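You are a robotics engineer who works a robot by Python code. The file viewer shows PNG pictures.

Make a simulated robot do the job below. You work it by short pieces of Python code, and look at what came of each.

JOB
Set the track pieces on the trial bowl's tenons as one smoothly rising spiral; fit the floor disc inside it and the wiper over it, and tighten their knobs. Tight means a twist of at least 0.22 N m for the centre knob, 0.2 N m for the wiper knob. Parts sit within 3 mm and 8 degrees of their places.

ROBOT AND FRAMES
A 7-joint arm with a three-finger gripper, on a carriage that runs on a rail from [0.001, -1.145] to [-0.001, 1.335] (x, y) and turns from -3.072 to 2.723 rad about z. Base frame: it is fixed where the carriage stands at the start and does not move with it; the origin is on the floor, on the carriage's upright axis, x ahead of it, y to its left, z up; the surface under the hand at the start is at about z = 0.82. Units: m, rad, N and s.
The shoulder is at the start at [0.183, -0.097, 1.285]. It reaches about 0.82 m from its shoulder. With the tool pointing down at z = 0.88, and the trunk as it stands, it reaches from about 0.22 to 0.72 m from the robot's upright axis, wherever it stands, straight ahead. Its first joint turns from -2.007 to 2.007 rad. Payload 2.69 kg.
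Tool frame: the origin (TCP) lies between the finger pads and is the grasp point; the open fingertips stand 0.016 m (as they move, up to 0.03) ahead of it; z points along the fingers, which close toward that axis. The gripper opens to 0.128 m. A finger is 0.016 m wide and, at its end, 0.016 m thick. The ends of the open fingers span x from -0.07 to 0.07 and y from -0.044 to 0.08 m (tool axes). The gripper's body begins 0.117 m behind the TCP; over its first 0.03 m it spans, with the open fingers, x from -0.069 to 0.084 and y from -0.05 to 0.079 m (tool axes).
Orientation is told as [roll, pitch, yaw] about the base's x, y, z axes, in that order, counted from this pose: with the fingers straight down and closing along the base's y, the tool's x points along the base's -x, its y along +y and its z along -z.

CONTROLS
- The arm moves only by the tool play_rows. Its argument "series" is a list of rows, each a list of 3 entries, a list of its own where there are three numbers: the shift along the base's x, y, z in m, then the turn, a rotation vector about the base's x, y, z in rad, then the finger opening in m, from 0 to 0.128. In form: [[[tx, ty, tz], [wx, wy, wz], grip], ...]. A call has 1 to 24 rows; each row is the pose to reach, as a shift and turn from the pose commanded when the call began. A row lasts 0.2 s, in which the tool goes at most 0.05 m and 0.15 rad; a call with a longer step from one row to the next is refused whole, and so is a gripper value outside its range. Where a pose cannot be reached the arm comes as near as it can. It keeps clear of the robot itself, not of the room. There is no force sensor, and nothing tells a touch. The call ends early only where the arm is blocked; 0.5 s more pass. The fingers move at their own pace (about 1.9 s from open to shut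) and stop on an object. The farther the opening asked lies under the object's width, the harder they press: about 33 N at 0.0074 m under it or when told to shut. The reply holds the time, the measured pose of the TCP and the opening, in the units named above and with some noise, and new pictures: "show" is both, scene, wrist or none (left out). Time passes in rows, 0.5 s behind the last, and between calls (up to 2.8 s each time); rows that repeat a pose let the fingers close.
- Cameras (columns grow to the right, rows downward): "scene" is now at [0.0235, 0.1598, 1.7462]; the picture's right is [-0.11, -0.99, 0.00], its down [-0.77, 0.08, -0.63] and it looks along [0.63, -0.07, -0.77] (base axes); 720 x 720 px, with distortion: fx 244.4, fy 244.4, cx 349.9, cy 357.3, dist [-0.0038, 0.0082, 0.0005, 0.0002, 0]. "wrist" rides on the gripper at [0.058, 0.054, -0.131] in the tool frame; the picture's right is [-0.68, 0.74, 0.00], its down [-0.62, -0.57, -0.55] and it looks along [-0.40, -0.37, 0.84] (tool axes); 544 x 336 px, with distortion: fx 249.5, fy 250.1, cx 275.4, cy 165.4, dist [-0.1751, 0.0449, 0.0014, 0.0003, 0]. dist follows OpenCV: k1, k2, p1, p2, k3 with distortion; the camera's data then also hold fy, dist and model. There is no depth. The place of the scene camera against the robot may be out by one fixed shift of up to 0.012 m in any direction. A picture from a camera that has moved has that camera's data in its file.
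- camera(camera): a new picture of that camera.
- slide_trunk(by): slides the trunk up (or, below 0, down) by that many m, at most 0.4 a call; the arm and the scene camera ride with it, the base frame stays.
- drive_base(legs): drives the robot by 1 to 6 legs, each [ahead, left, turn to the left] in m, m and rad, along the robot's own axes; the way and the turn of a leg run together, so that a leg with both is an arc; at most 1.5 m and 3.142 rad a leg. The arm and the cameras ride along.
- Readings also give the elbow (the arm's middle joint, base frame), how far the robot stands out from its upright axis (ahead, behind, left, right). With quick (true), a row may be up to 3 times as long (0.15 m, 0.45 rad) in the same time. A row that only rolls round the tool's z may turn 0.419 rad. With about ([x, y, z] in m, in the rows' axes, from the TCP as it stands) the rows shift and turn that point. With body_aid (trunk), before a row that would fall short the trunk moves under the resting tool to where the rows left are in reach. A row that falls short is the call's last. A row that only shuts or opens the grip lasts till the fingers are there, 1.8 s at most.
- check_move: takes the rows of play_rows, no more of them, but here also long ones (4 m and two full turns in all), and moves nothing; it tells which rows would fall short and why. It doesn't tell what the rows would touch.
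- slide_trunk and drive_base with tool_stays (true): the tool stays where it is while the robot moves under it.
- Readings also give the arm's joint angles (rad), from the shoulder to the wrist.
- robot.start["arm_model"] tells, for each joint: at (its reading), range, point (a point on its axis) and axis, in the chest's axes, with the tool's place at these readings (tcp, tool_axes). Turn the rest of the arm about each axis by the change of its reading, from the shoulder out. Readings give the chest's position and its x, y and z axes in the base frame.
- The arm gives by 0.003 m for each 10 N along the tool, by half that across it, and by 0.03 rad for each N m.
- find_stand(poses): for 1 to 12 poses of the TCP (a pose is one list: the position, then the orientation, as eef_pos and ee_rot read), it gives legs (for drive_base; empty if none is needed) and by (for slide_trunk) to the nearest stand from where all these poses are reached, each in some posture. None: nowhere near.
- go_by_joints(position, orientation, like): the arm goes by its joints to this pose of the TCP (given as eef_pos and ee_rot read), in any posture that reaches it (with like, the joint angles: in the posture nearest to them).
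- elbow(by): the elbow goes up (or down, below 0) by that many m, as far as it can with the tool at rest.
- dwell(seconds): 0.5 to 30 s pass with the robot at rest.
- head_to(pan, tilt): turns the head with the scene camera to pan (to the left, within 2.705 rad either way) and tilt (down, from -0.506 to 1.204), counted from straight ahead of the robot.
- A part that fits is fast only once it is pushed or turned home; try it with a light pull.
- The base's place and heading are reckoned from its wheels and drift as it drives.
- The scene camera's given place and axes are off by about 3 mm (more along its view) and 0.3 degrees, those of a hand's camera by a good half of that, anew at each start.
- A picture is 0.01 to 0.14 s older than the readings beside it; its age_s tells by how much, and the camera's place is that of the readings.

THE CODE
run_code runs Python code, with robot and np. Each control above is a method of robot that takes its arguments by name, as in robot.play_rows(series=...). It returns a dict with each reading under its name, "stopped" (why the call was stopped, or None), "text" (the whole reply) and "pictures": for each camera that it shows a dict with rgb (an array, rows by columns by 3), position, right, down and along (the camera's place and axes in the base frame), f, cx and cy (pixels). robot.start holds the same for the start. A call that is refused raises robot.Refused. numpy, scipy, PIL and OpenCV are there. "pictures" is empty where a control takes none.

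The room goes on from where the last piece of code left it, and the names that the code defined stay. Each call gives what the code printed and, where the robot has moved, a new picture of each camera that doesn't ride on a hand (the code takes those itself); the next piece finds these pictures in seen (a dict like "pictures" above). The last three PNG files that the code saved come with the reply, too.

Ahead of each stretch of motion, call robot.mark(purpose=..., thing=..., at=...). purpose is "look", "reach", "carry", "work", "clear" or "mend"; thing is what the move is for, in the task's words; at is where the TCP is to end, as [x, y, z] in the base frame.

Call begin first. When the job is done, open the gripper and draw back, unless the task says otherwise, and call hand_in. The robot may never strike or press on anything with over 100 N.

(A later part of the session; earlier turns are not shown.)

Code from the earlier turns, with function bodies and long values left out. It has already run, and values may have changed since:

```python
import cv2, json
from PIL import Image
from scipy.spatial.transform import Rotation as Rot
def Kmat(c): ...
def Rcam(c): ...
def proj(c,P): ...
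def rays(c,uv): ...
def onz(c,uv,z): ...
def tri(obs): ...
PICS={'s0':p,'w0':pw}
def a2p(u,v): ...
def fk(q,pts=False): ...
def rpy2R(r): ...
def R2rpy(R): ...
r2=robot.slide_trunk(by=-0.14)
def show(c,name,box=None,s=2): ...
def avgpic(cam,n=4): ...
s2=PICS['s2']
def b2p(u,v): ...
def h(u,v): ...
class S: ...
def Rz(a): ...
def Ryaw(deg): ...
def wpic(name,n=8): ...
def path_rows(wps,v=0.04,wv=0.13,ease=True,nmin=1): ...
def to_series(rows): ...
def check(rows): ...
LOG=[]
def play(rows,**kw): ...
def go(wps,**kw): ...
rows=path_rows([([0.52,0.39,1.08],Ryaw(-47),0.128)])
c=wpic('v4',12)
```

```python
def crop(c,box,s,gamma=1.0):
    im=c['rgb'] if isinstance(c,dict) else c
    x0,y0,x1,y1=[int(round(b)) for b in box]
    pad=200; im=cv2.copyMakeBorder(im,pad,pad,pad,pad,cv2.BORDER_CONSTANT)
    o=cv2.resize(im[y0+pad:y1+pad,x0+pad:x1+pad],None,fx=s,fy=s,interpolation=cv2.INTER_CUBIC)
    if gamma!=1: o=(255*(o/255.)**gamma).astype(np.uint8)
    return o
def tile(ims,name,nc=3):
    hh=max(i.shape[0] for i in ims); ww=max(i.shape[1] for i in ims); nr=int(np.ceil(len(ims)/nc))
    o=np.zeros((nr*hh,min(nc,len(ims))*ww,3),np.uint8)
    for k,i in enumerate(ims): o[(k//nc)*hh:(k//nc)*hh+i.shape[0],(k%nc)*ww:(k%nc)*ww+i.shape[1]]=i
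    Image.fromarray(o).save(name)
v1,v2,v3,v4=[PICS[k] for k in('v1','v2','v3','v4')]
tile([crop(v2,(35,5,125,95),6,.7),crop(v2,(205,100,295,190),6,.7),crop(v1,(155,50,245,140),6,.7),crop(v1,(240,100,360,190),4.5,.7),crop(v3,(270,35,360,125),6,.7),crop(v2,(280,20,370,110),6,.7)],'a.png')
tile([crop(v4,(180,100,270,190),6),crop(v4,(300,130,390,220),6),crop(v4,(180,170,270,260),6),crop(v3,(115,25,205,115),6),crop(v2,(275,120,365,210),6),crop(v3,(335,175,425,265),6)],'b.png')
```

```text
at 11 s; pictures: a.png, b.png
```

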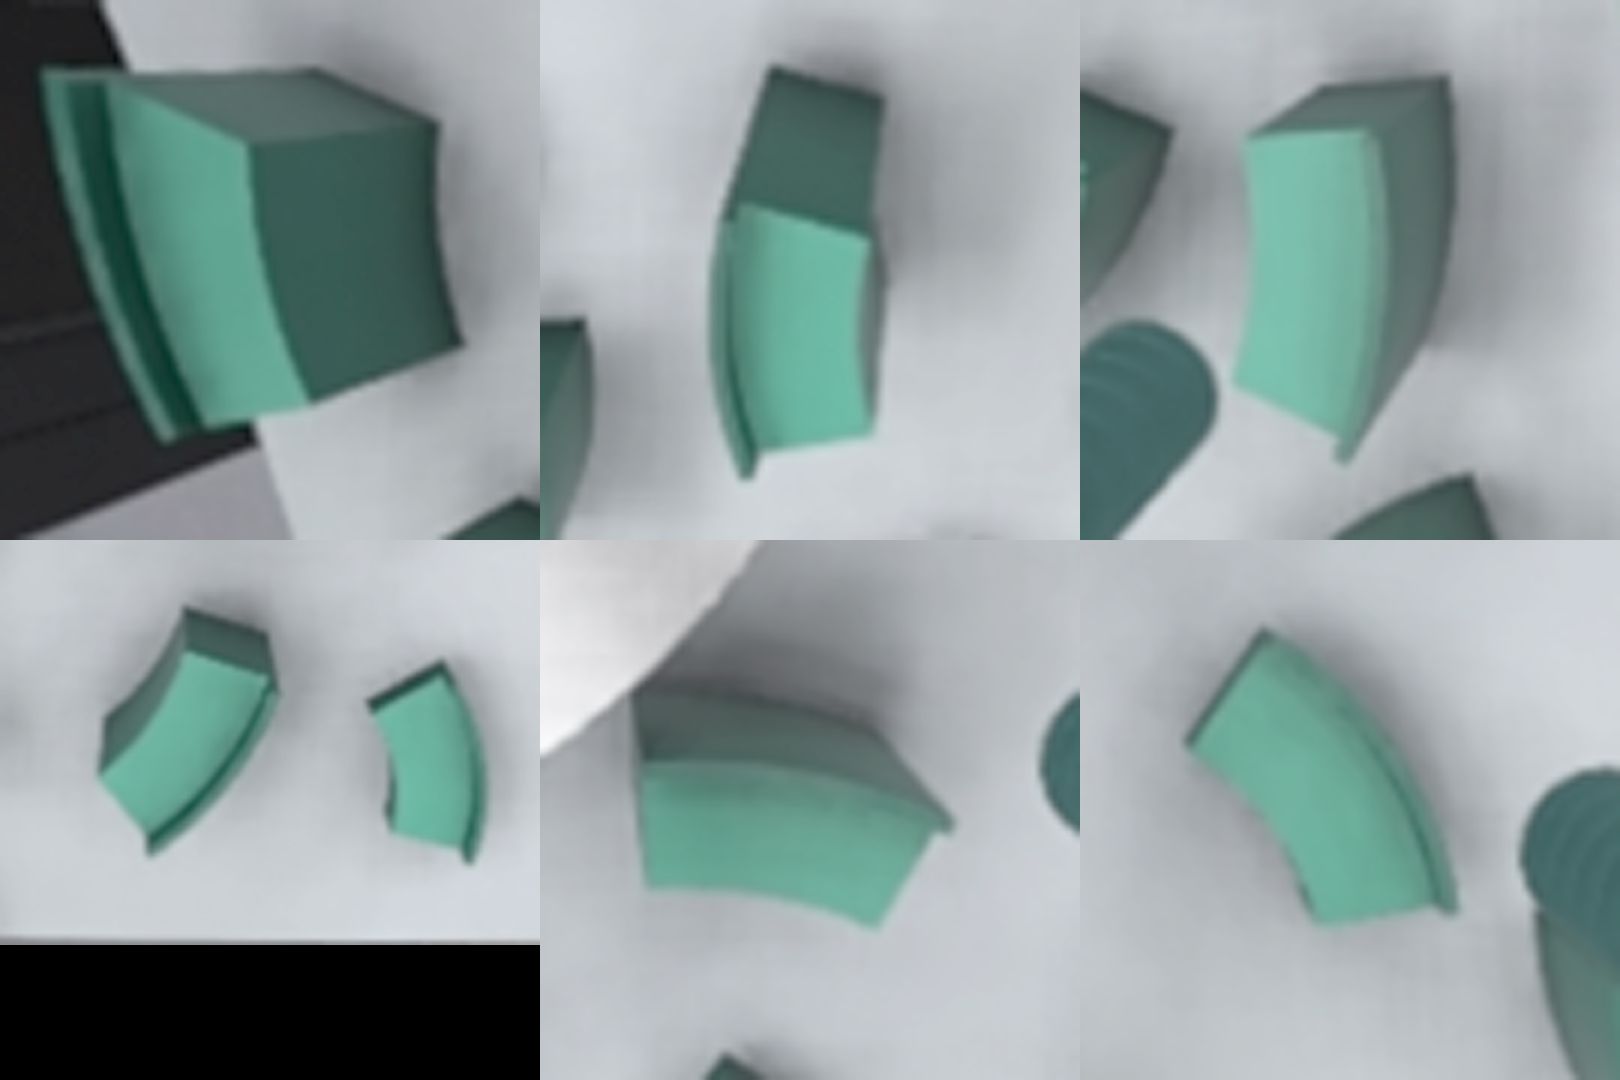

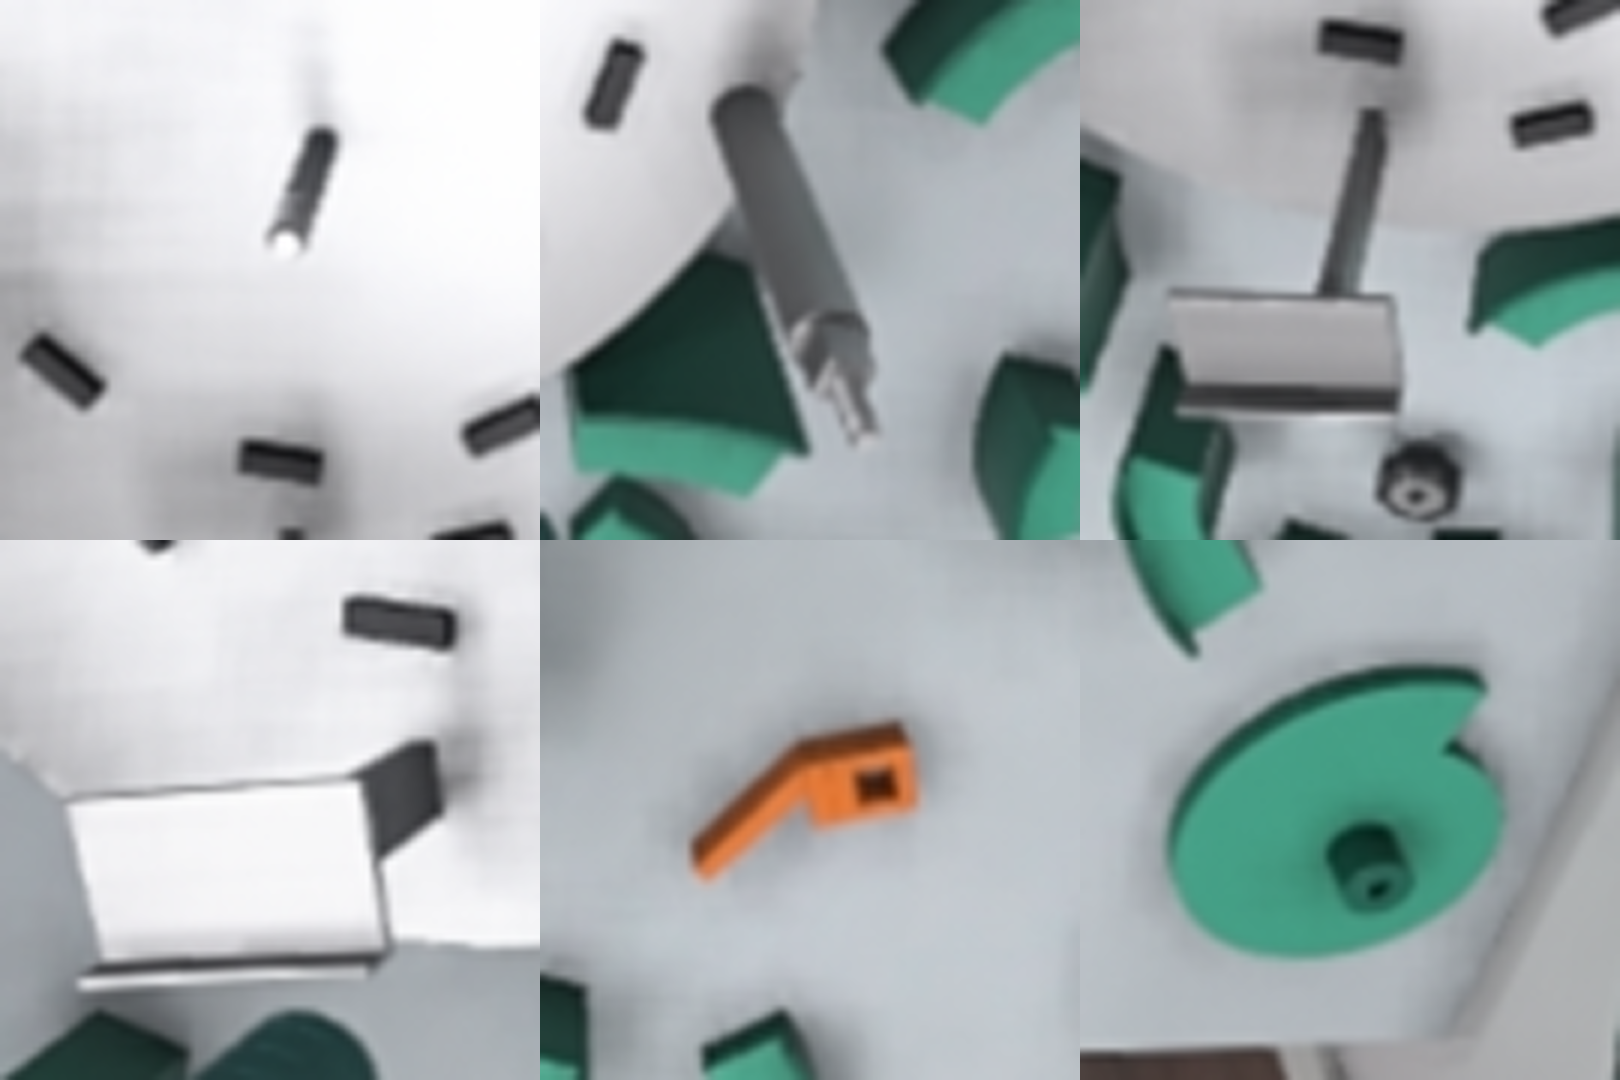

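```python
from scipy.optimize import least_squares
from scipy import ndimage as ndi
def blob(c,uv,r=14):
    g=c['rgb'].astype(float).mean(2); u,v=int(round(uv[0])),int(round(uv[1]))
    sub=g[max(v-r,0):v+r+1,u-r:u+r+1]; bg=np.percentile(sub,65); lo=np.percentile(sub,3); th=(bg+lo)/2
    lab,n=ndi.label(sub<th); k=lab[v-max(v-r,0),r]
    if k==0: return None
    m=ndi.binary_dilation(lab==k,iterations=2); fg=np.median(sub[lab==k]); wgt=np.clip((bg-10-sub)/(bg-10-fg),0,1)*m
    yy,xx=np.mgrid[:sub.shape[0],:sub.shape[1]]
    return np.array([(wgt*xx).sum()/wgt.sum()+u-r,(wgt*yy).sum()/wgt.sum()+max(v-r,0)])
def q25(u,v): return np.array([(u+.5)/2.5-.5,(v+.5)/2.5-.5])
T4=[(514,195),(631,182),(719,258),(723,359),(660,426),(567,442),(476,404),None,(417,221),(486,136),(605,110),(720,160),(783,258),(780,359),(727,436),(647,476)]
T3={4:(572,65),5:(454,96),6:(341,45),14:(661,77),15:(558,148)}
for k,uv in T3.items():
    print(k,tri([(v4,blob(v4,q25(*T4[k]))),(v3,blob(v3,q25(*uv)))]))
print('post tip',tri([(v4,(300+862/6-90,130+432/6))]+[(s2,b2p(365,231))]))
```

```text
4 (array([0.5055, 0.2589, 0.9025]), [array([ 0.4, -0.1]), array([-0.5,  0.1])])
5 (array([0.4489, 0.2468, 0.9027]), [array([ 0.2, -0.1]), array([-0.3,  0.1])])
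6 (array([0.3955, 0.2738, 0.9012]), [array([ 0.3, -0.1]), array([-0.4,  0.1])])
14 (array([0.5463, 0.253 , 0.9026]), [array([ 0.5, -0.1]), array([-0.7,  0.1])])
15 (array([0.4962, 0.2208, 0.9019]), [array([ 0.2, -0.1]), array([-0.2,  0.1])])
post tip (array([0.6081, 0.2935, 1.0139]), [array([2., 2.]), array([-0.3,  0.8])])
at 11 s; pictures: none, as the robot has not moved
```

```python
for k in ('w2','v1','v2','v3','v4'):
    c=PICS[k]; Rt=rpy2R(c['rot']); 
    off=Rt.T@(c['position']-c['eef']); Rc=Rcam(c)@Rt
    offc=c['cR'].T@(c['position']-c['cpos']); Rcc=Rcam(c)@c['cR']
    print(k,off*1e3,Rot.from_matrix(Rc).as_rotvec(degrees=True),'| cmd',offc*1e3,Rot.from_matrix(Rcc).as_rotvec(degrees=True),c['base'],c['chest'],c['age_s'])
print(Rcam(v4)@rpy2R(v4['rot']))
import multiprocessing; print(multiprocessing.cpu_count())
import importlib
for m in('numba','torch','jax','skimage','matplotlib','shapely','trimesh'):
    print(m,importlib.util.find_spec(m) is not None)
import time
```

```text
w2 [  58.2235   52.971  -129.3054] [  16.6654   38.3519 -127.8435] | cmd [  57.7   54.  -129.8] [  16.7433   38.3358 -127.9201] [-0.      0.1017  0.005 ] [0.0003 0.1023 1.1678] 0.031
v1 [  59.3719   55.535  -130.5781] [  16.7904   38.4034 -128.0513] | cmd [  58.0852   56.6265 -130.8   ] [  16.603    38.3376 -127.9043] [-0.      0.1017  0.005 ] [0.0006 0.1021 1.1678] 0.034
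v2 [  56.2812   55.6435 -129.7993] [  17.0404   38.4013 -128.0242] | cmd [  57.6899   55.4375 -129.3   ] [  16.8119   38.4448 -127.7774] [-0.      0.1017  0.005 ] [0.0005 0.1021 1.1678] 0.036
v3 [  60.2258   56.5693 -130.6101] [  16.7804   38.2958 -127.9432] | cmd [  60.5709   56.8935 -131.7   ] [  16.6818   38.4004 -127.6957] [-0.      0.1017  0.005 ] [0.0004 0.1021 1.1678] 0.038
v4 [  58.6302   55.2181 -130.0633] [  16.8708   38.2914 -128.0221] | cmd [  57.6899   55.4375 -128.5   ] [  16.7437   38.4589 -127.7519] [-0.      0.1017  0.005 ] [0.0003 0.1022 1.1678] 0.024
[[-0.6765  0.7364 -0.0007]
 [-0.6151 -0.5656 -0.5493]
 [-0.4049 -0.3712  0.8356]]
2
numba False
torch False
jax False
skimage False
matplotlib False
shapely False
trimesh False
at 11 s; pictures: none, as the robot has not moved
```

```python
TP=np.array([onz(v4,blob(v4,q25(*uv)),0.902)[0] if uv else [np.nan]*3 for uv in T4])
stud=onz(v4,(180+322/6,100+140/6),0.900)[0]; print(stud)
d=TP[:,:2]-stud[:2]; rr=np.hypot(*d.T); th=np.degrees(np.arctan2(d[:,1],d[:,0]))
for i in range(16): print(i,TP[i],round(rr[i]*1e3,1),round(th[i],1), round((th[i-1]-th[i])%360,1), round(np.linalg.norm(TP[i]-TP[i-1])*1e3,1))
```

```text
[0.4655 0.3334 0.9   ]
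0 [0.4353 0.3962 0.902 ] 69.7 115.7 169.4 185.6
1 [0.4929 0.4018 0.902 ] 73.7 68.2 47.5 57.9
2 [0.5367 0.3635 0.902 ] 77.3 22.9 45.3 58.2
3 [0.5411 0.3048 0.902 ] 80.8 -20.7 43.6 58.8
4 [0.5049 0.2584 0.902 ] 84.7 -62.3 41.6 58.9
5 [0.4484 0.2461 0.902 ] 88.9 -101.1 38.8 57.9
6 [0.3953 0.2741 0.902 ] 91.9 -139.9 38.7 60.0
7 [nan nan nan] nan nan nan nan
8 [0.3819 0.3842 0.902 ] 97.9 148.7 nan nan
9 [0.4244 0.4251 0.902 ] 100.5 114.1 34.6 59.0
10 [0.4823 0.4354 0.902 ] 103.4 80.7 33.5 58.8
11 [0.5366 0.413  0.902 ] 106.7 48.2 32.4 58.8
12 [0.5696 0.364  0.902 ] 108.5 16.4 31.9 59.1
13 [0.5731 0.3047 0.902 ] 111.3 -14.9 31.3 59.3
14 [0.5456 0.2524 0.902 ] 113.9 -45.3 30.4 59.1
15 [0.4959 0.2208 0.902 ] 116.6 -74.9 29.6 59.0
at 11 s; pictures: none, as the robot has not moved
```

```python
lib=r'''
import numpy as np, cv2
from scipy.spatial.transform import Rotation as Rot
from scipy import ndimage as ndi
from scipy.optimize import least_squares
class Mesh:
    """V: vertices; F: list of (vertex index tuple, group); edges between different groups are creases, within a group only silhouettes"""
    def __init__(s,F):
        s.F=F; s.T=np.array([(f[0],f[i],f[i+1]) for f,g in F for i in range(1,len(f)-1)])
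        s.TF=np.array([k for k,(f,g) in enumerate(F) for i in range(1,len(f)-1)])
        E={}
        for k,(f,g) in enumerate(F):
            for i in range(len(f)):
                a,b=f[i],f[(i+1)%len(f)]; E.setdefault((min(a,b),max(a,b)),[]).append(k)
        s.E=np.array([(a,b,fs[0],fs[-1]) for (a,b),fs in E.items()]); s.G=np.array([g for f,g in F])
    def normals(s,V):
        n=np.cross(V[s.T[:,1]]-V[s.T[:,0]],V[s.T[:,2]]-V[s.T[:,0]]); N=np.zeros((len(s.F),3)); np.add.at(N,s.TF,n)
        return N/(np.linalg.norm(N,axis=1,keepdims=True)+1e-15)
def sweep_mesh(m,n,caps,smooth=False):
    F=[]
    for i in range(n):
        for j in range(m):
            j2=(j+1)%m; F.append(((i*m+j,(i+1)*m+j,(i+1)*m+j2,i*m+j2),0 if smooth else j))
    for cp in caps:
        F.append((tuple(cp),100)); F.append((tuple(n*m+j for j in cp[::-1]),101))
    return Mesh(F)
def prism_mesh(n,groups=None):
    F=[((i,(i+1)%n,n+(i+1)%n,n+i),(i if groups is None else groups[i])) for i in range(n)]
    for i in range(n):
        F.append(((2*n,(i+1)%n,i),1000)); F.append(((2*n+1,n+i,n+(i+1)%n),1001))
    return Mesh(F)
def prism_V(xy,z0,z1,cen=None):
    xy=np.array(xy,float); c=xy.mean(0) if cen is None else cen; n=len(xy)
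    return np.r_[np.c_[xy,np.full(n,z0)],np.c_[xy,np.full(n,z1)],[[c[0],c[1],z0],[c[0],c[1],z1]]]
BOX=prism_mesh(4); NC=32; CYL=prism_mesh(NC,[0]*NC); _a=np.arange(NC)*2*np.pi/NC; CIRC=np.c_[np.cos(_a),np.sin(_a)]
def box_V(lx,ly,z0,z1): return prism_V([(-lx/2,-ly/2),(lx/2,-ly/2),(lx/2,ly/2),(-lx/2,ly/2)],z0,z1)
def cyl_V(r,z0,z1): return prism_V(CIRC*r,z0,z1)
def place(V,x,y,z,a):
    c,s=np.cos(a),np.sin(a); return V@np.array([[c,s,0],[-s,c,0],[0,0,1.]])+np.array([x,y,z])
def occluded(C,P,tris,eps=4e-4):
    if len(tris)==0 or len(P)==0: return np.zeros(len(P),bool)
    D=P-C; L=np.linalg.norm(D,axis=1); D=D/L[:,None]
    e1=tris[:,1]-tris[:,0]; e2=tris[:,2]-tris[:,0]; s=C-tris[:,0]
    n=np.cross(e1,e2); q=np.cross(s,e1); w=np.cross(e2,s)
    det=-(D@n.T); det[np.abs(det)<1e-16]=1e-16
    u=(D@w.T)/det; v=(D@q.T)/det; t=((e2*q).sum(1))[None]/det
    return ((u>1e-6)&(v>1e-6)&(u+v<1-1e-6)&(t>0)&(t<L[:,None]-eps)).any(1)
def cproj(c,pos,R,P):
    q=(P-pos)@R.T; z=np.maximum(q[:,2],1e-3); x=q[:,0]/z; y=q[:,1]/z; k1,k2,p1,p2,k3=c['dist']; r2=x*x+y*y
    rad=1+k1*r2+k2*r2**2+k3*r2**3
    return np.stack([c['f']*(x*rad+2*p1*x*y+p2*(r2+2*x*x))+c['cx'],c['fy']*(y*rad+p1*(r2+2*y*y)+2*p2*x*y)+c['cy']],1)
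def edge_samples(c,pos,R,mesh,V,occ,step=2.0):
    N=mesh.normals(V); E=mesh.E; mid=(V[E[:,0]]+V[E[:,1]])/2
    f1=((pos-mid)*N[E[:,2]]).sum(1)>0; f2=((pos-mid)*N[E[:,3]]).sum(1)>0
    sil=f1!=f2; use=sil|((mesh.G[E[:,2]]!=mesh.G[E[:,3]])&f1&f2)
    uv=cproj(c,pos,R,V); A=[];B=[];Tt=[];Si=[];Ei=[]
    for k in np.nonzero(use)[0]:
        a,b=E[k,:2]; L=np.linalg.norm(uv[a]-uv[b])
        if L<0.7 or L>600: continue
        n=max(1,int(round(L/step)))
        for t in (np.arange(n)+.5)/n: A.append(a);B.append(b);Tt.append(t);Si.append(sil[k]);Ei.append(k)
    if not A: return None
    A,B,Tt,Si,Ei=map(np.array,(A,B,Tt,Si,Ei)); P=V[A]*(1-Tt[:,None])+V[B]*Tt[:,None]
    u=cproj(c,pos,R,P); d=cproj(c,pos,R,P+(V[B]-V[A])*1e-3)-u; d/=np.linalg.norm(d,axis=1,keepdims=True)+1e-12
    H,W=c['rgb'].shape[:2]; ok=(u[:,0]>3)&(u[:,0]<W-4)&(u[:,1]>3)&(u[:,1]<H-4)&((P-pos)@R[2]>0.02)
    tr=np.concatenate([V[mesh.T]]+occ); ok[ok]&=~occluded(pos,P[ok],tr)
    if not ok.any(): return None
    return dict(a=A[ok],b=B[ok],t=Tt[ok],sil=Si[ok],e=Ei[ok],uv=u[ok],d=d[ok],n=np.c_[-d[ok,1],d[ok,0]])
def find_edges(c,sm,rng,wch=(1,1,0.5),prior=None):
    im=c['rgb'].astype(np.float32) if 'F' not in c else c['F']
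    ss=np.arange(-rng-1.5,rng+1.51,0.25); g=0
    pr=0
    for off in (-0.7,0,0.7):
        xy=sm['uv'][:,None]+ss[None,:,None]*sm['n'][:,None]+off*sm['d'][:,None]
        pr=pr+cv2.remap(im,xy[...,0].astype(np.float32),xy[...,1].astype(np.float32),cv2.INTER_CUBIC,borderMode=cv2.BORDER_REPLICATE)/3
    gr=ndi.gaussian_filter1d(pr,1.6,axis=1,order=1,mode='nearest')*4
    g=np.sqrt(((gr*np.array(wch))**2).sum(2))
    pk=(g[:,1:-1]>g[:,:-2])&(g[:,1:-1]>=g[:,2:])&(np.abs(ss[1:-1])<=rng)
    sc=np.where(pk,np.sqrt(g[:,1:-1])*np.exp(-ss[1:-1]**2/(2*(prior or rng)**2)),0); k=sc.argmax(1)+1; i=np.arange(len(k))
    a,b,cc=g[i,k-1],g[i,k],g[i,k+1]; off=ss[k]+0.25*0.5*(a-cc)/np.minimum(a-2*b+cc,-1e-9)
    return off,np.where(sc.max(1)>0,b,0),np.sign(gr[i,k].sum(1))
'''
open('vlib.py','w').write(lib); exec(lib)
NS=8
PM=sweep_mesh(7,NS,[(0,1,2,3),(1,4,5,6,2)]) if False else None
# cross-section (radial,z): 0 inner bottom,1 outer bottom,2 outer top,3 lip inner top,4 lip foot,5 inner top
def mk_piece_mesh():
    m=6; F=[]
    for i in range(NS):
        for j in range(m):
            j2=(j+1)%m; F.append(((i*m+j,i*m+j2,(i+1)*m+j2,(i+1)*m+j),j))
    F.append(((4,3,2,1,0,5),100)); F.append((tuple(NS*m+j for j in (4,5,0,1,2,3)),101))
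    return Mesh(F)
PM=mk_piece_mesh()
def piece_V(rk,hm,G):
    # local frame: origin on the bottom at mid-angle, mid-width; x radial out; rises toward -y (clockwise)
    dphi=G['L']/rk; ph=np.linspace(-.5,.5,NS+1)*(dphi-G['gap']/rk); w=G['w']
    sec=np.array([-w/2,w/2,w/2,w/2-G['lt'],w/2-G['lt'],-w/2])
    r=rk+G['b']*ph[:,None]+sec[None]; hh=hm+G['rise']*ph/dphi
    z=np.stack([0*hh,0*hh,hh+G['lh'],hh+G['lh'],hh,hh+G['bank']],1)
    a=-ph[:,None]+G['skew']*sec[None]/rk
    return np.stack([r*np.cos(a)-rk,r*np.sin(a),z],2).reshape(-1,3)
G=dict(L=0.060,gap=0.001,w=0.028,lt=0.003,lh=0.009,rise=0.0045,bank=0.0,b=0.03/2/np.pi,skew=0.)
V=piece_V(0.08,0.03,G); N=PM.normals(V); print(N[:6],N[-2:])
# finger mask for the open hand
stack=np.array([PICS[k]['rgb'].astype(float) for k in('w0','w1','w2','v1','v2','v3','v4')])
mx=stack.mean(3).max(0); fm=(mx<135); sd=stack.std(0).mean(2)
fm=ndi.binary_opening((sd<16)&fm,iterations=1); fm=ndi.binary_fill_holes(ndi.binary_closing(np.pad(fm,8,mode='edge'),iterations=4))[8:-8,8:-8]
lab,n=ndi.label(fm); sz=ndi.sum(fm,lab,range(1,n+1)); fm=np.isin(lab,1+np.nonzero(sz>600)[0])
FMASK=ndi.binary_dilation(fm,iterations=3)
o=v2['rgb'].copy(); o[FMASK]=o[FMASK]//2+np.array([100,0,0],np.uint8); show(o,'a.png')
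```

```text
[[ 0.      0.     -1.    ]
 [ 0.9308  0.3655  0.    ]
 [-0.0209  0.0624  0.9978]
 [-0.9302 -0.3671  0.    ]
 [-0.0247  0.0737  0.997 ]
 [-0.9224 -0.3862  0.    ]] [[-0.3604  0.9328  0.    ]
 [-0.3604 -0.9328 -0.    ]]
at 11 s; pictures: a.png
```

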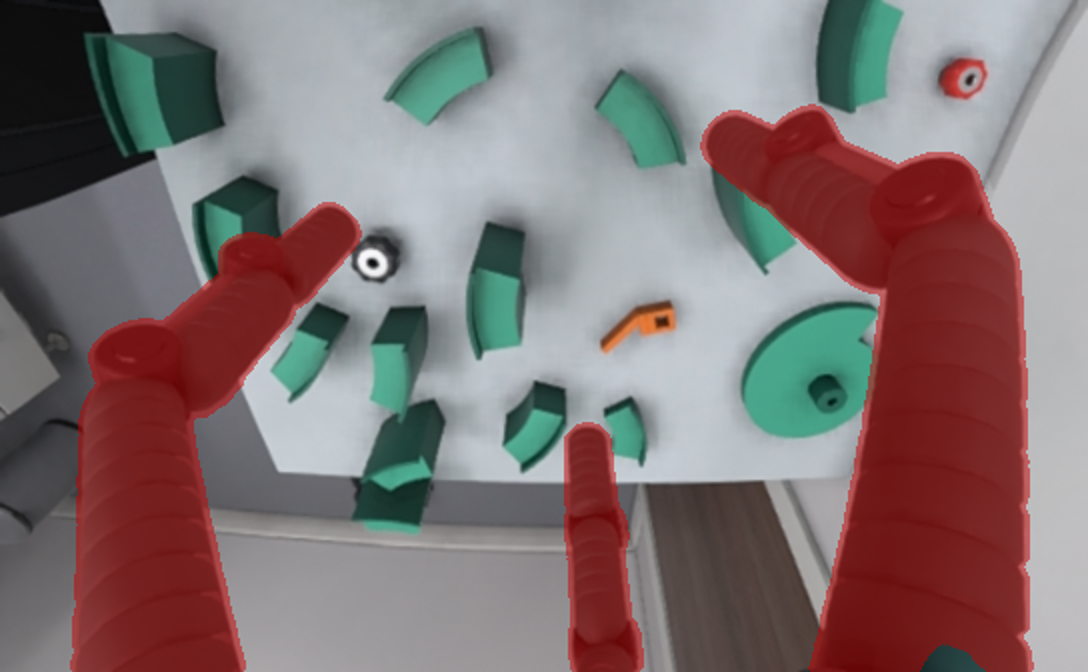

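```python
def q2(u,v): return np.array(h(u,v))
obs={1:[('v2',1090,60),('v4',962,530),('v3',972,305)],2:[('v3',885,445),('v4',882,625)],3:[('v4',945,342),('s2',380,292)],4:[('v3',775,215),('v4',805,512)],
5:[('v2',805,152),('v3',772,352),('v4',797,562)],6:[('v1',843,375),('v2',785,542),('w2',624,252)],7:[('v1',708,365),('v2',668,548),('v3',670,615),('w2',589,189)],
8:[('v1',655,88),('v2',620,390),('v3',638,525),('w2',703,68)],9:[('v2',550,95),('v3',585,322),('v4',648,550)],11:[('v1',483,243),('v2',488,472),('v3',540,570),('w2',580,48)],
12:[('v1',490,420),('v2',497,592),('w2',492,118)],13:[('v1',478,518),('w2',425,160)],14:[('v1',348,232),('v2',378,458),('v3',450,552)],15:[('v2',275,295),('v3',383,458),('v4',484,632)],16:[('v2',160,120),('v4',430,565)]}
INIT={}
for k,ob in obs.items():
    P,res=tri([(PICS[n],(q2(u,v) if n[0]=='w' else np.array(b2p(u,v)) if n[0]=='s' else q25(u,v))) for n,u,v in ob]); INIT[k]=P; print(k,P,res)
```

```text
1 [0.7421 0.1287 0.8591] [array([-3.2,  0.9]), array([-0.2,  1.1]), array([ 2.4, -1.7])]
2 [0.6981 0.0202 0.8639] [array([-0.7, -0. ]), array([0.5, 0. ])]
3 [0.691  0.2926 0.8571] [array([1.8, 1.9]), array([-0.5,  0.9])]
4 [0.6024 0.1875 0.8978] [array([-1. ,  0.1]), array([ 0.7, -0.1])]
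5 [0.6177 0.0756 0.8372] [array([-0.9, -0.8]), array([0.2, 1. ]), array([ 0.4, -0.4])]
6 [ 0.6356 -0.1986  0.8293] [array([-1.1,  1.1]), array([ 0.4, -0.7]), array([0.6, 0.1])]
7 [ 0.5493 -0.1782  0.8543] [array([-2.5,  0.6]), array([-0. , -1.5]), array([1. , 0.6]), array([0.5, 0.5])]
8 [ 0.5256 -0.0328  0.8883] [array([-1.5,  2.5]), array([-1.3, -1.3]), array([-0.5, -0.6]), array([1.7, 1.9])]
9 [0.4936 0.1026 0.8495] [array([-2.1, -0.2]), array([-0.3,  0.8]), array([ 1.5, -0.7])]
11 [ 0.4435 -0.1     0.8742] [array([0.8, 0.1]), array([ 0.2, -0.4]), array([-0.5,  0.4]), array([-0. , -0.2])]
12 [ 0.435  -0.1932  0.8872] [array([-0.1, -0.1]), array([-0.2, -0.1]), array([0.1, 0.3])]
13 [ 0.4181 -0.2597  0.8933] [array([0.3, 0.3]), array([-0. , -0.4])]
14 [ 0.3682 -0.096   0.8638] [array([0.4, 0.9]), array([-0.8, -2. ]), array([0.3, 1.1])]
15 [0.3425 0.0125 0.8723] [array([0.7, 0.9]), array([-0.4, -1.6]), array([-0.1,  0.8])]
16 [0.3175 0.1072 0.8804] [array([ 1.6, -0.5]), array([-0.8,  0.5])]
at 11 s; pictures: none, as the robot has not moved
```

```python
lib2=r'''
class Track(dict):
    def __getitem__(s,k): s.used.add(k); return dict.__getitem__(s,k)
def deps_of(fn,P):
    t=Track(P); t.used=set(); fn(t); return t.used
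def cam_fn(name):
    c=PICS[name]; R_=Rcam(c); p_=np.array(c['position'],float); scene=c['rgb'].shape[0]>500; m='ms' if scene else 'mw'
    for i in range(6): PAR.setdefault(f'{name}.{i}',0.); PAR.setdefault(f'{m}.{i}',0.)
    def fn(P):
        mt=np.array([P[f'{m}.{i}'] for i in range(6)]); vt=np.array([P[f'{name}.{i}'] for i in range(6)])
        pos=p_+(mt[:3] if scene else mt[:3]@R_)+vt[:3]
        R=Rot.from_rotvec(mt[3:]).as_matrix().T@R_@Rot.from_rotvec(vt[3:]).as_matrix().T
        return pos,R
    return fn
def camc(name):
    pos,R=cam_fn(name)(PAR); c=dict(PICS[name]); c.update(position=pos,right=R[0],down=R[1],along=R[2]); return c
def view_prior(n,sp=0.0008,sr=0.002):
    cam_fn(n); return {f'{n}.{i}':(0.,sp if i<3 else sr) for i in range(6)}
def get_samples(vn,pos,R,on,VS,OB,step=2.0):
    c=PICS[vn]; o=OB[on]; V=VS[on]; cen=V.mean(0); d=cen-pos; dist=np.linalg.norm(d)
    if d@R[2]/dist<0.45: return None
    rad=np.linalg.norm(V-cen,axis=1).max(); occ=[]
    for m,W in VS.items():
        if m==on: continue
        c2=W.mean(0); r2=np.linalg.norm(W-c2,axis=1).max(); d2=c2-pos; l2=np.linalg.norm(d2)
        if l2-r2>dist+rad: continue
        if l2<=r2 or np.arccos(np.clip(d@d2/dist/l2,-1,1))<np.arcsin(min(1,rad/dist))+np.arcsin(min(1,r2/l2)): occ.append(W[OB[m]['mesh'].T])
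    sm=edge_samples(c,pos,R,o['mesh'],V,occ,step)
    if sm is None: return None
    ok=np.ones(len(sm['t']),bool)
    if c.get('mask') is not None: ok&=~c['mask'][sm['uv'][:,1].round().astype(int),sm['uv'][:,0].round().astype(int)]
    if o.get('efilter'): ok&=o['efilter'](sm,V)
    sm={k:v[ok] for k,v in sm.items()}
    if len(sm['t'])<3: return None
    # weight down samples that have another, parallel edge close by
    dv=sm['uv'][:,None]-sm['uv'][None]; dn=np.abs((dv*sm['n'][:,None]).sum(2)); dt=np.abs((dv*sm['d'][:,None]).sum(2))
    near=((dn<2.6)&(dn>0.5)&(dt<1.3)&(sm['e'][:,None]!=sm['e'][None])).any(1)
    sm['w']=np.where(sm['sil'],np.where(near,0.5,1.0),np.where(near,0.0,0.7))
    return sm
def solve(views,OB,fit,priors,rngs=(4,3,2,1.5,1.5),sig=0.6,verbose=True,vw={},cams=None,gmin=5):
    names=list(priors); ix={n:i for i,n in enumerate(names)}; n=len(names)
    cf={v:(cams[v] if cams and v in cams else cam_fn(v)) for v in views}
    cd={v:[k for k in deps_of(cf[v],PAR) if k in ix] for v in views}; od={o:[k for k in deps_of(OB[o]['fn'],PAR) if k in ix] for o in fit}
    eps=1e-5
    def pert(fn,k):
        old=PAR[k]; PAR[k]=old+eps; r=fn(PAR); PAR[k]=old; return r
    for rng in rngs:
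        VS0={o:OB[o]['fn'](PAR) for o in OB}; dV={o:{k:(pert(OB[o]['fn'],k)-VS0[o])/eps for k in od[o]} for o in fit}
        blocks=[]
        for v in views:
            c=PICS[v]; pos,R=cf[v](PAR); pc={k:pert(cf[v],k) for k in cd[v]}
            VS={o:V for o,V in VS0.items() if OB[o].get('views') is None or v in OB[o]['views']}
            for o in fit:
                if o not in VS: continue
                sm=get_samples(v,pos,R,o,VS,OB)
                if sm is None: continue
                off,g,sg=find_edges(c,sm,rng); t=sm['t'][:,None]; V=VS[o]; Pp=V[sm['a']]*(1-t)+V[sm['b']]*t; u0=sm['uv']
                Jp=np.stack([((cproj(c,pos,R,Pp+np.eye(3)[i]*eps)-u0)*sm['n']).sum(1)/eps for i in range(3)],1)
                cols={}
                for k,D in dV[o].items(): cols[k]=((D[sm['a']]*(1-t)+D[sm['b']]*t)*Jp).sum(1)
                for k,(p2,R2) in pc.items(): cols[k]=cols.get(k,0)+((cproj(c,p2,R2,Pp)-u0)*sm['n']).sum(1)/eps
                if 'bias' in PAR:
                    off=off-PAR['bias']*sg
                    if 'bias' in ix: cols['bias']=sg
                if not cols: cols={names[0]:0*off}
                w=sm['w']*np.clip((g-gmin)/15,0,1)*vw.get(v,1.0)*OB[o].get('w',1.0)
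                blocks.append((v,o,[ix[k] for k in cols],np.stack(list(cols.values()),1),off,w,sm))
        dx=np.zeros(n); x0=np.array([PAR[k] for k in names]); mu=np.array([priors[k][0] for k in names]); ps=np.array([priors[k][1] for k in names])
        for it in range(5):
            H=np.diag(1/ps**2); b=(mu-x0)/ps**2; sc=max(0.35,rng/4)*(2 if it==0 else 1)
            for v,o,ii,J,off,w,sm in blocks:
                r=off-J@dx[ii]; ww=w/(1+(r/sc)**2)/sig**2
                H[np.ix_(ii,ii)]+=J.T@(J*ww[:,None]); b[ii]+=J.T@(ww*off)
            Hs=H*ps[:,None]*ps[None]; dx=np.linalg.solve(Hs,b*ps)*ps
        for k,d in zip(names,dx): PAR[k]+=d
    sd=dict(zip(names,np.sqrt(np.diag(np.linalg.inv(Hs)))*ps))
    stats={}
    for v,o,ii,J,off,w,sm in blocks:
        r=off-J@dx[ii]; m=w>0.2
        stats[(v,o)]=(int(m.sum()),float(np.median(np.abs(r[m]))) if m.any() else 0.,float((w/(1+(r/.5)**2)).sum()),float(sm['w'].sum()))
    if verbose:
        for v in views:
            s=[x for (vv,o),x in stats.items() if vv==v]
            if s: print(v,'n',sum(x[0] for x in s),'med res',round(sum(x[0]*x[1] for x in s)/max(1,sum(x[0] for x in s)),2),end=' | ')
        print()
    solve.blocks=blocks
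    return sd,stats
def overlay(vn,OB,which=None,s=2.5,box=None,cam=None,gamma=1.0,col=(255,0,0)):
    c=PICS[vn]; pos,R=(cam or cam_fn(vn))(PAR); box=[int(round(b)) for b in (box or (0,0,c['rgb'].shape[1],c['rgb'].shape[0]))]
    im=np.ascontiguousarray(crop(c,box,s,gamma))
    VS={o:OB[o]['fn'](PAR) for o in OB if OB[o].get('views') is None or vn in OB[o]['views']}
    for o in (which or VS):
        if o not in VS: continue
        sm=get_samples(vn,pos,R,o,VS,OB,step=max(0.8,4/s))
        if sm is None: continue
        for u in (sm['uv']-np.array(box[:2])+.5)*s-.5: cv2.circle(im,(int(round(u[0]*16)),int(round(u[1]*16))),10,col,-1,cv2.LINE_AA,4)
    return im
'''
open('vlib2.py','w').write(lib2); exec(lib2)
PAR={}
for k in('w0','w1','w2','v1','v2','v3','v4'): PICS[k]['mask']=FMASK
for k,v in G.items(): PAR['G.'+k]=v
PAR['zt']=0.82
def Gof(P): return {k:P['G.'+k] for k in G}
OB={}
def add_piece(k,x,y,a,hm,rk):
    n=f'p{k}'; PAR.update({n+'.x':x,n+'.y':y,n+'.a':a,n+'.h':hm,n+'.r':rk})
    OB[n]=dict(mesh=PM,fn=lambda P,n=n: place(piece_V(P[n+'.r'],P[n+'.h'],Gof(P)),P[n+'.x'],P[n+'.y'],P['zt'],P[n+'.a']))
# outward (convex) direction read from the pictures, degrees
yaw0={1:185,2:210,3:130,4:75,5:35,6:10,7:-30,8:180,9:130,11:0,12:120,13:100,14:-30,15:185,16:185}
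for k,P in INIT.items():
    hm=P[2]-0.82; add_piece(k,P[0],P[1],np.radians(yaw0[k]),hm,np.sqrt(0.0697**2+(0.1166**2-0.0697**2)*np.clip((hm-0.009)/0.069,0,1)))
PAR.update({'B.x':0.4655,'B.y':0.3334,'B.z':0.898,'B.R':0.15})
OB['plate']=dict(mesh=CYL,fn=lambda P: place(cyl_V(P['B.R'],P['B.z']-0.006,P['B.z']),P['B.x'],P['B.y'],0,0))
Image.fromarray(overlay('v2',OB)).save('a.png'); Image.fromarray(overlay('v3',OB)).save('b.png')
```

```text
at 11 s; pictures: a.png, b.png
```

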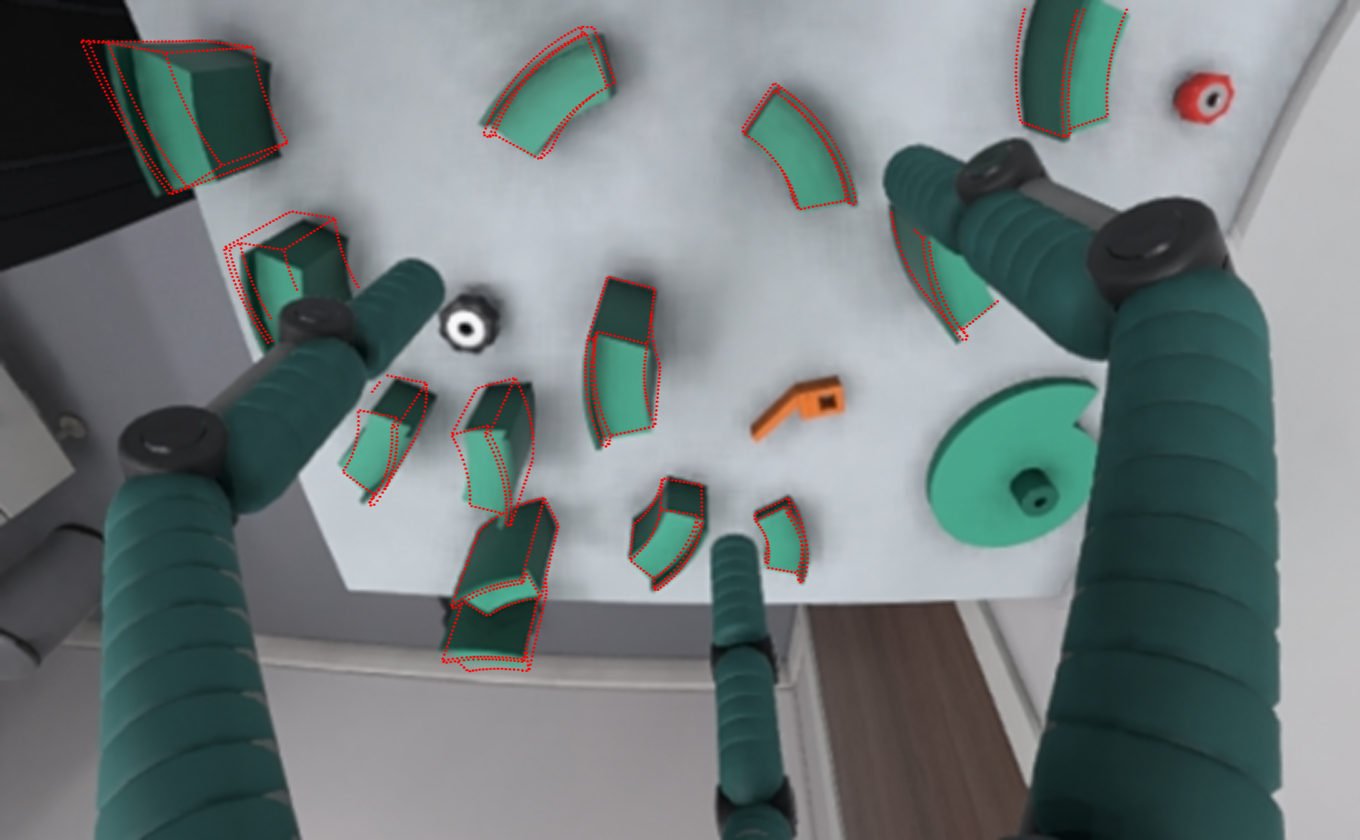

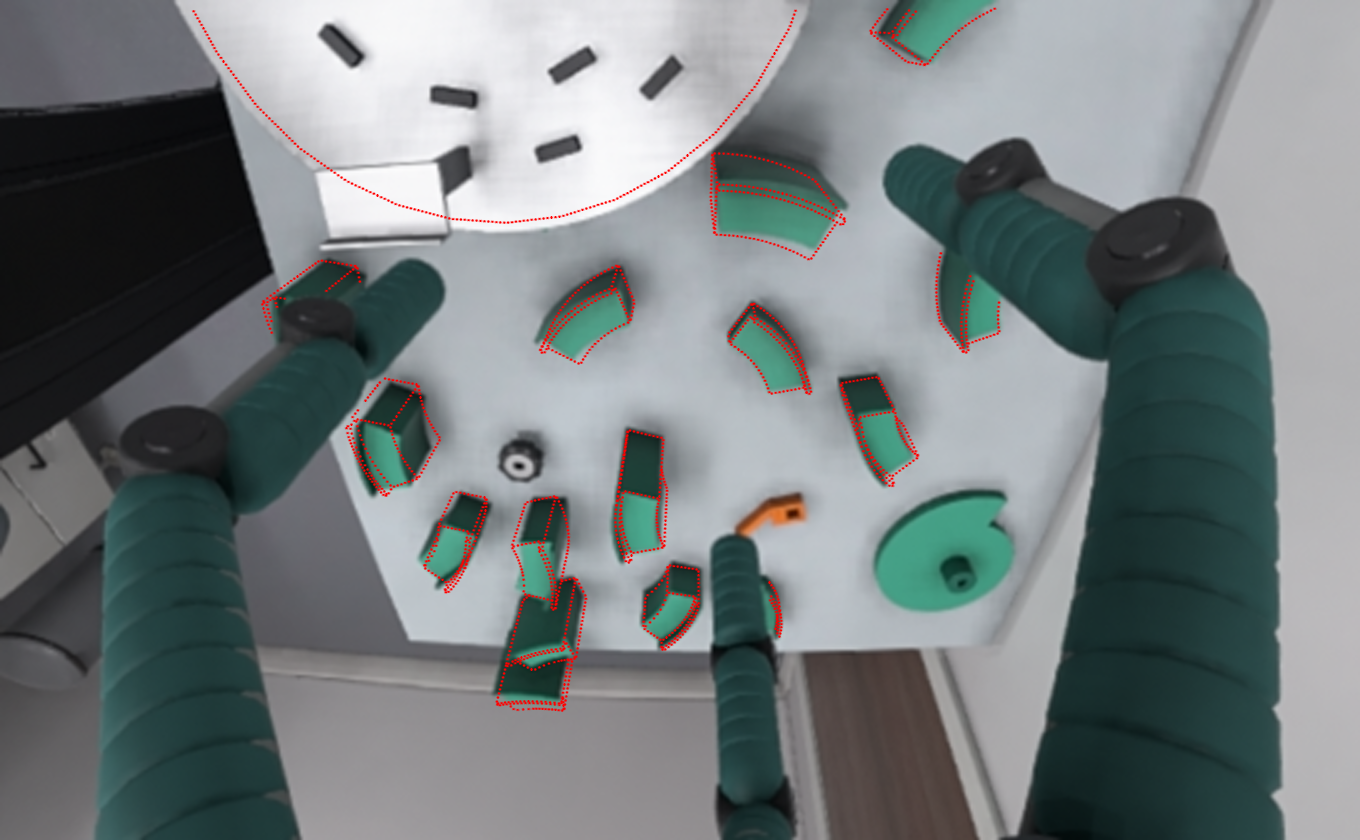

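```python
PAR['B.R']=0.156
PAR.update({'T.l':0.02,'T.w':0.007,'T.h':0.005})
TP[7]=[0.4655+0.095*np.cos(np.radians(-176.3)),0.3334+0.095*np.sin(np.radians(-176.3)),0.902]
for i in range(16):
    n=f't{i}'; PAR.update({n+'.x':TP[i,0],n+'.y':TP[i,1],n+'.a':np.arctan2(TP[i,1]-0.3334,TP[i,0]-0.4655)})
    OB[n]=dict(mesh=BOX,fn=lambda P,n=n: place(box_V(P['T.w'],P['T.l'],0,P['T.h']),P[n+'.x'],P[n+'.y'],P['B.z'],P[n+'.a']),efilter=lambda sm,V: sm['sil'])
NC2=96; CYL2=prism_mesh(NC2,[0]*NC2); _a2=np.arange(NC2)*2*np.pi/NC2; CIRC2=np.c_[np.cos(_a2),np.sin(_a2)]
OB['plate']=dict(mesh=CYL2,fn=lambda P: place(prism_V(CIRC2*P['B.R'],P['B.z']-0.006,P['B.z']-1e-5),P['B.x'],P['B.y'],0,0),w=0.3)
PAR['p16.a']=np.radians(195); PAR['p15.a']=np.radians(193); PAR['p11.a']=np.radians(-12); PAR['p14.a']=np.radians(-38)
PAR['p16.x']+=0.002; PAR['p16.h']-=0.002; PAR['p15.x']+=0.002
def pr(names,s): return {n:(PAR[n],s) for n in names}
PK=list(INIT); views=['w0','w1','w2','v1','v2','v3','v4']
t0=time.time()
P1={}
for k in PK: P1.update(pr([f'p{k}.x',f'p{k}.y',f'p{k}.h'],0.01)); P1.update(pr([f'p{k}.a'],0.3))
sd,stt=solve(views,OB,[f'p{k}' for k in PK],P1,rngs=(7,5,4,3))
P2=dict(P1)
for i in range(16): P2.update(pr([f't{i}.x',f't{i}.y'],0.003)); P2.update(pr([f't{i}.a'],0.1))
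P2.update(pr(['T.l','T.w','T.h','B.x','B.y','B.z','B.R','zt'],0.005))
P2.update(pr(['G.L','G.w','G.lh','G.rise','G.bank'],0.003)); P2.update(pr(['G.lt'],0.001)); P2.update(pr(['G.skew'],0.1))
MP={f'mw.{i}':(0,0.002 if i<3 else 0.003) for i in range(6)}
P2.update(MP)
for v in views: P2.update(view_prior(v))
for v in ('w0',): P2.update(view_prior(v,0.002,0.004))
fit=[f'p{k}' for k in PK]+[f't{i}' for i in range(16)]+['plate']
sd,stt=solve(views,OB,fit,P2,rngs=(3,3,2,2,1.5,1.5))
print(time.time()-t0)
def rep(names,sd=None,f=1e3): print('  '.join(f"{n}={PAR[n]*f:.2f}"+(f"±{sd[n]*f:.2f}" if sd and n in sd else '') for n in names))
rep([k for k in P2 if k[0] in 'GTBz' or k[:2]=='mw'],sd)
for k in sorted(PK,key=lambda k:PAR[f'p{k}.h']): rep([f'p{k}.{a}' for a in 'xyh'],sd); 
for v in views: rep([f'{v}.{i}' for i in range(6)])
Image.fromarray(overlay('v2',OB)).save('a.png'); Image.fromarray(overlay('v4',OB)).save('b.png')
```

```text
w0 n 360 med res 0.58 | w1 n 446 med res 0.42 | w2 n 522 med res 0.57 | v1 n 831 med res 0.51 | v2 n 1225 med res 0.42 | v3 n 958 med res 0.61 | v4 n 840 med res 0.45 | 
w0 n 357 med res 0.11 | w1 n 453 med res 0.13 | w2 n 510 med res 0.1 | v1 n 890 med res 0.11 | v2 n 1271 med res 0.13 | v3 n 1232 med res 0.12 | v4 n 1399 med res 0.12 | 
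12.344634771347046
T.l=21.34±0.20  T.w=7.53±0.12  T.h=4.88±0.40  B.x=465.86±0.66  B.y=332.91±0.66  B.z=898.36±1.82  B.R=155.23±0.29  zt=819.14±1.84  G.L=59.67±0.11  G.w=29.50±0.07  G.lh=8.58±0.18  G.rise=4.23±0.17  G.bank=-0.23±0.19  G.lt=3.33±0.08  G.skew=0.52±3.33  mw.0=0.43±0.69  mw.1=-0.01±1.12  mw.2=-0.11±1.51  mw.3=-0.22±1.05  mw.4=1.95±1.20  mw.5=-1.53±1.45
p6.x=635.71±0.86  p6.y=-195.18±0.81  p6.h=12.78±0.45
p5.x=618.45±0.65  p5.y=75.46±0.62  p5.h=17.45±0.39
p3.x=695.15±0.69  p3.y=293.34±0.66  p3.h=26.09±0.50
p9.x=494.00±0.64  p9.y=103.34±0.62  p9.h=30.41±0.44
p1.x=746.29±0.69  p1.y=127.54±0.66  p1.h=34.66±0.29
p7.x=550.78±0.82  p7.y=-175.39±0.77  p7.h=38.38±0.34
p14.x=368.03±0.80  p14.y=-98.28±0.79  p14.h=42.76±0.33
p2.x=696.17±0.70  p2.y=22.08±0.66  p2.h=47.19±0.35
p15.x=340.67±0.76  p15.y=5.46±0.75  p15.h=51.47±0.27
p11.x=445.72±0.76  p11.y=-99.94±0.73  p11.h=55.62±0.34
p16.x=316.96±0.74  p16.y=104.24±0.74  p16.h=60.11±0.29
p12.x=434.61±0.85  p12.y=-193.39±0.82  p12.h=64.81±0.34
p13.x=415.48±0.92  p13.y=-260.04±0.91  p13.h=68.36±0.37
p8.x=524.95±0.69  p8.y=-32.31±0.65  p8.h=72.39±0.34
p4.x=604.35±0.62  p4.y=190.06±0.62  p4.h=77.30±0.50
w0.0=0.57  w0.1=1.68  w0.2=0.88  w0.3=-0.36  w0.4=-0.54  w0.5=1.92
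w1.0=0.18  w1.1=0.06  w1.2=0.64  w1.3=0.12  w1.4=-1.41  w1.5=-0.46
w2.0=0.29  w2.1=0.91  w2.2=0.06  w2.3=1.71  w2.4=-1.64  w2.5=-0.54
v1.0=-0.47  v1.1=-0.94  v1.2=-1.33  v1.3=0.22  v1.4=1.82  v1.5=-0.31
v2.0=-0.65  v2.1=0.61  v2.2=0.18  v2.3=1.74  v2.4=1.42  v2.5=1.25
v3.0=-0.33  v3.1=-0.75  v3.2=-0.10  v3.3=-0.83  v3.4=-0.96  v3.5=0.19
v4.0=0.23  v4.1=0.65  v4.2=0.42  v4.3=-0.08  v4.4=0.82  v4.5=0.43
at 11 s; pictures: a.png, b.png
```

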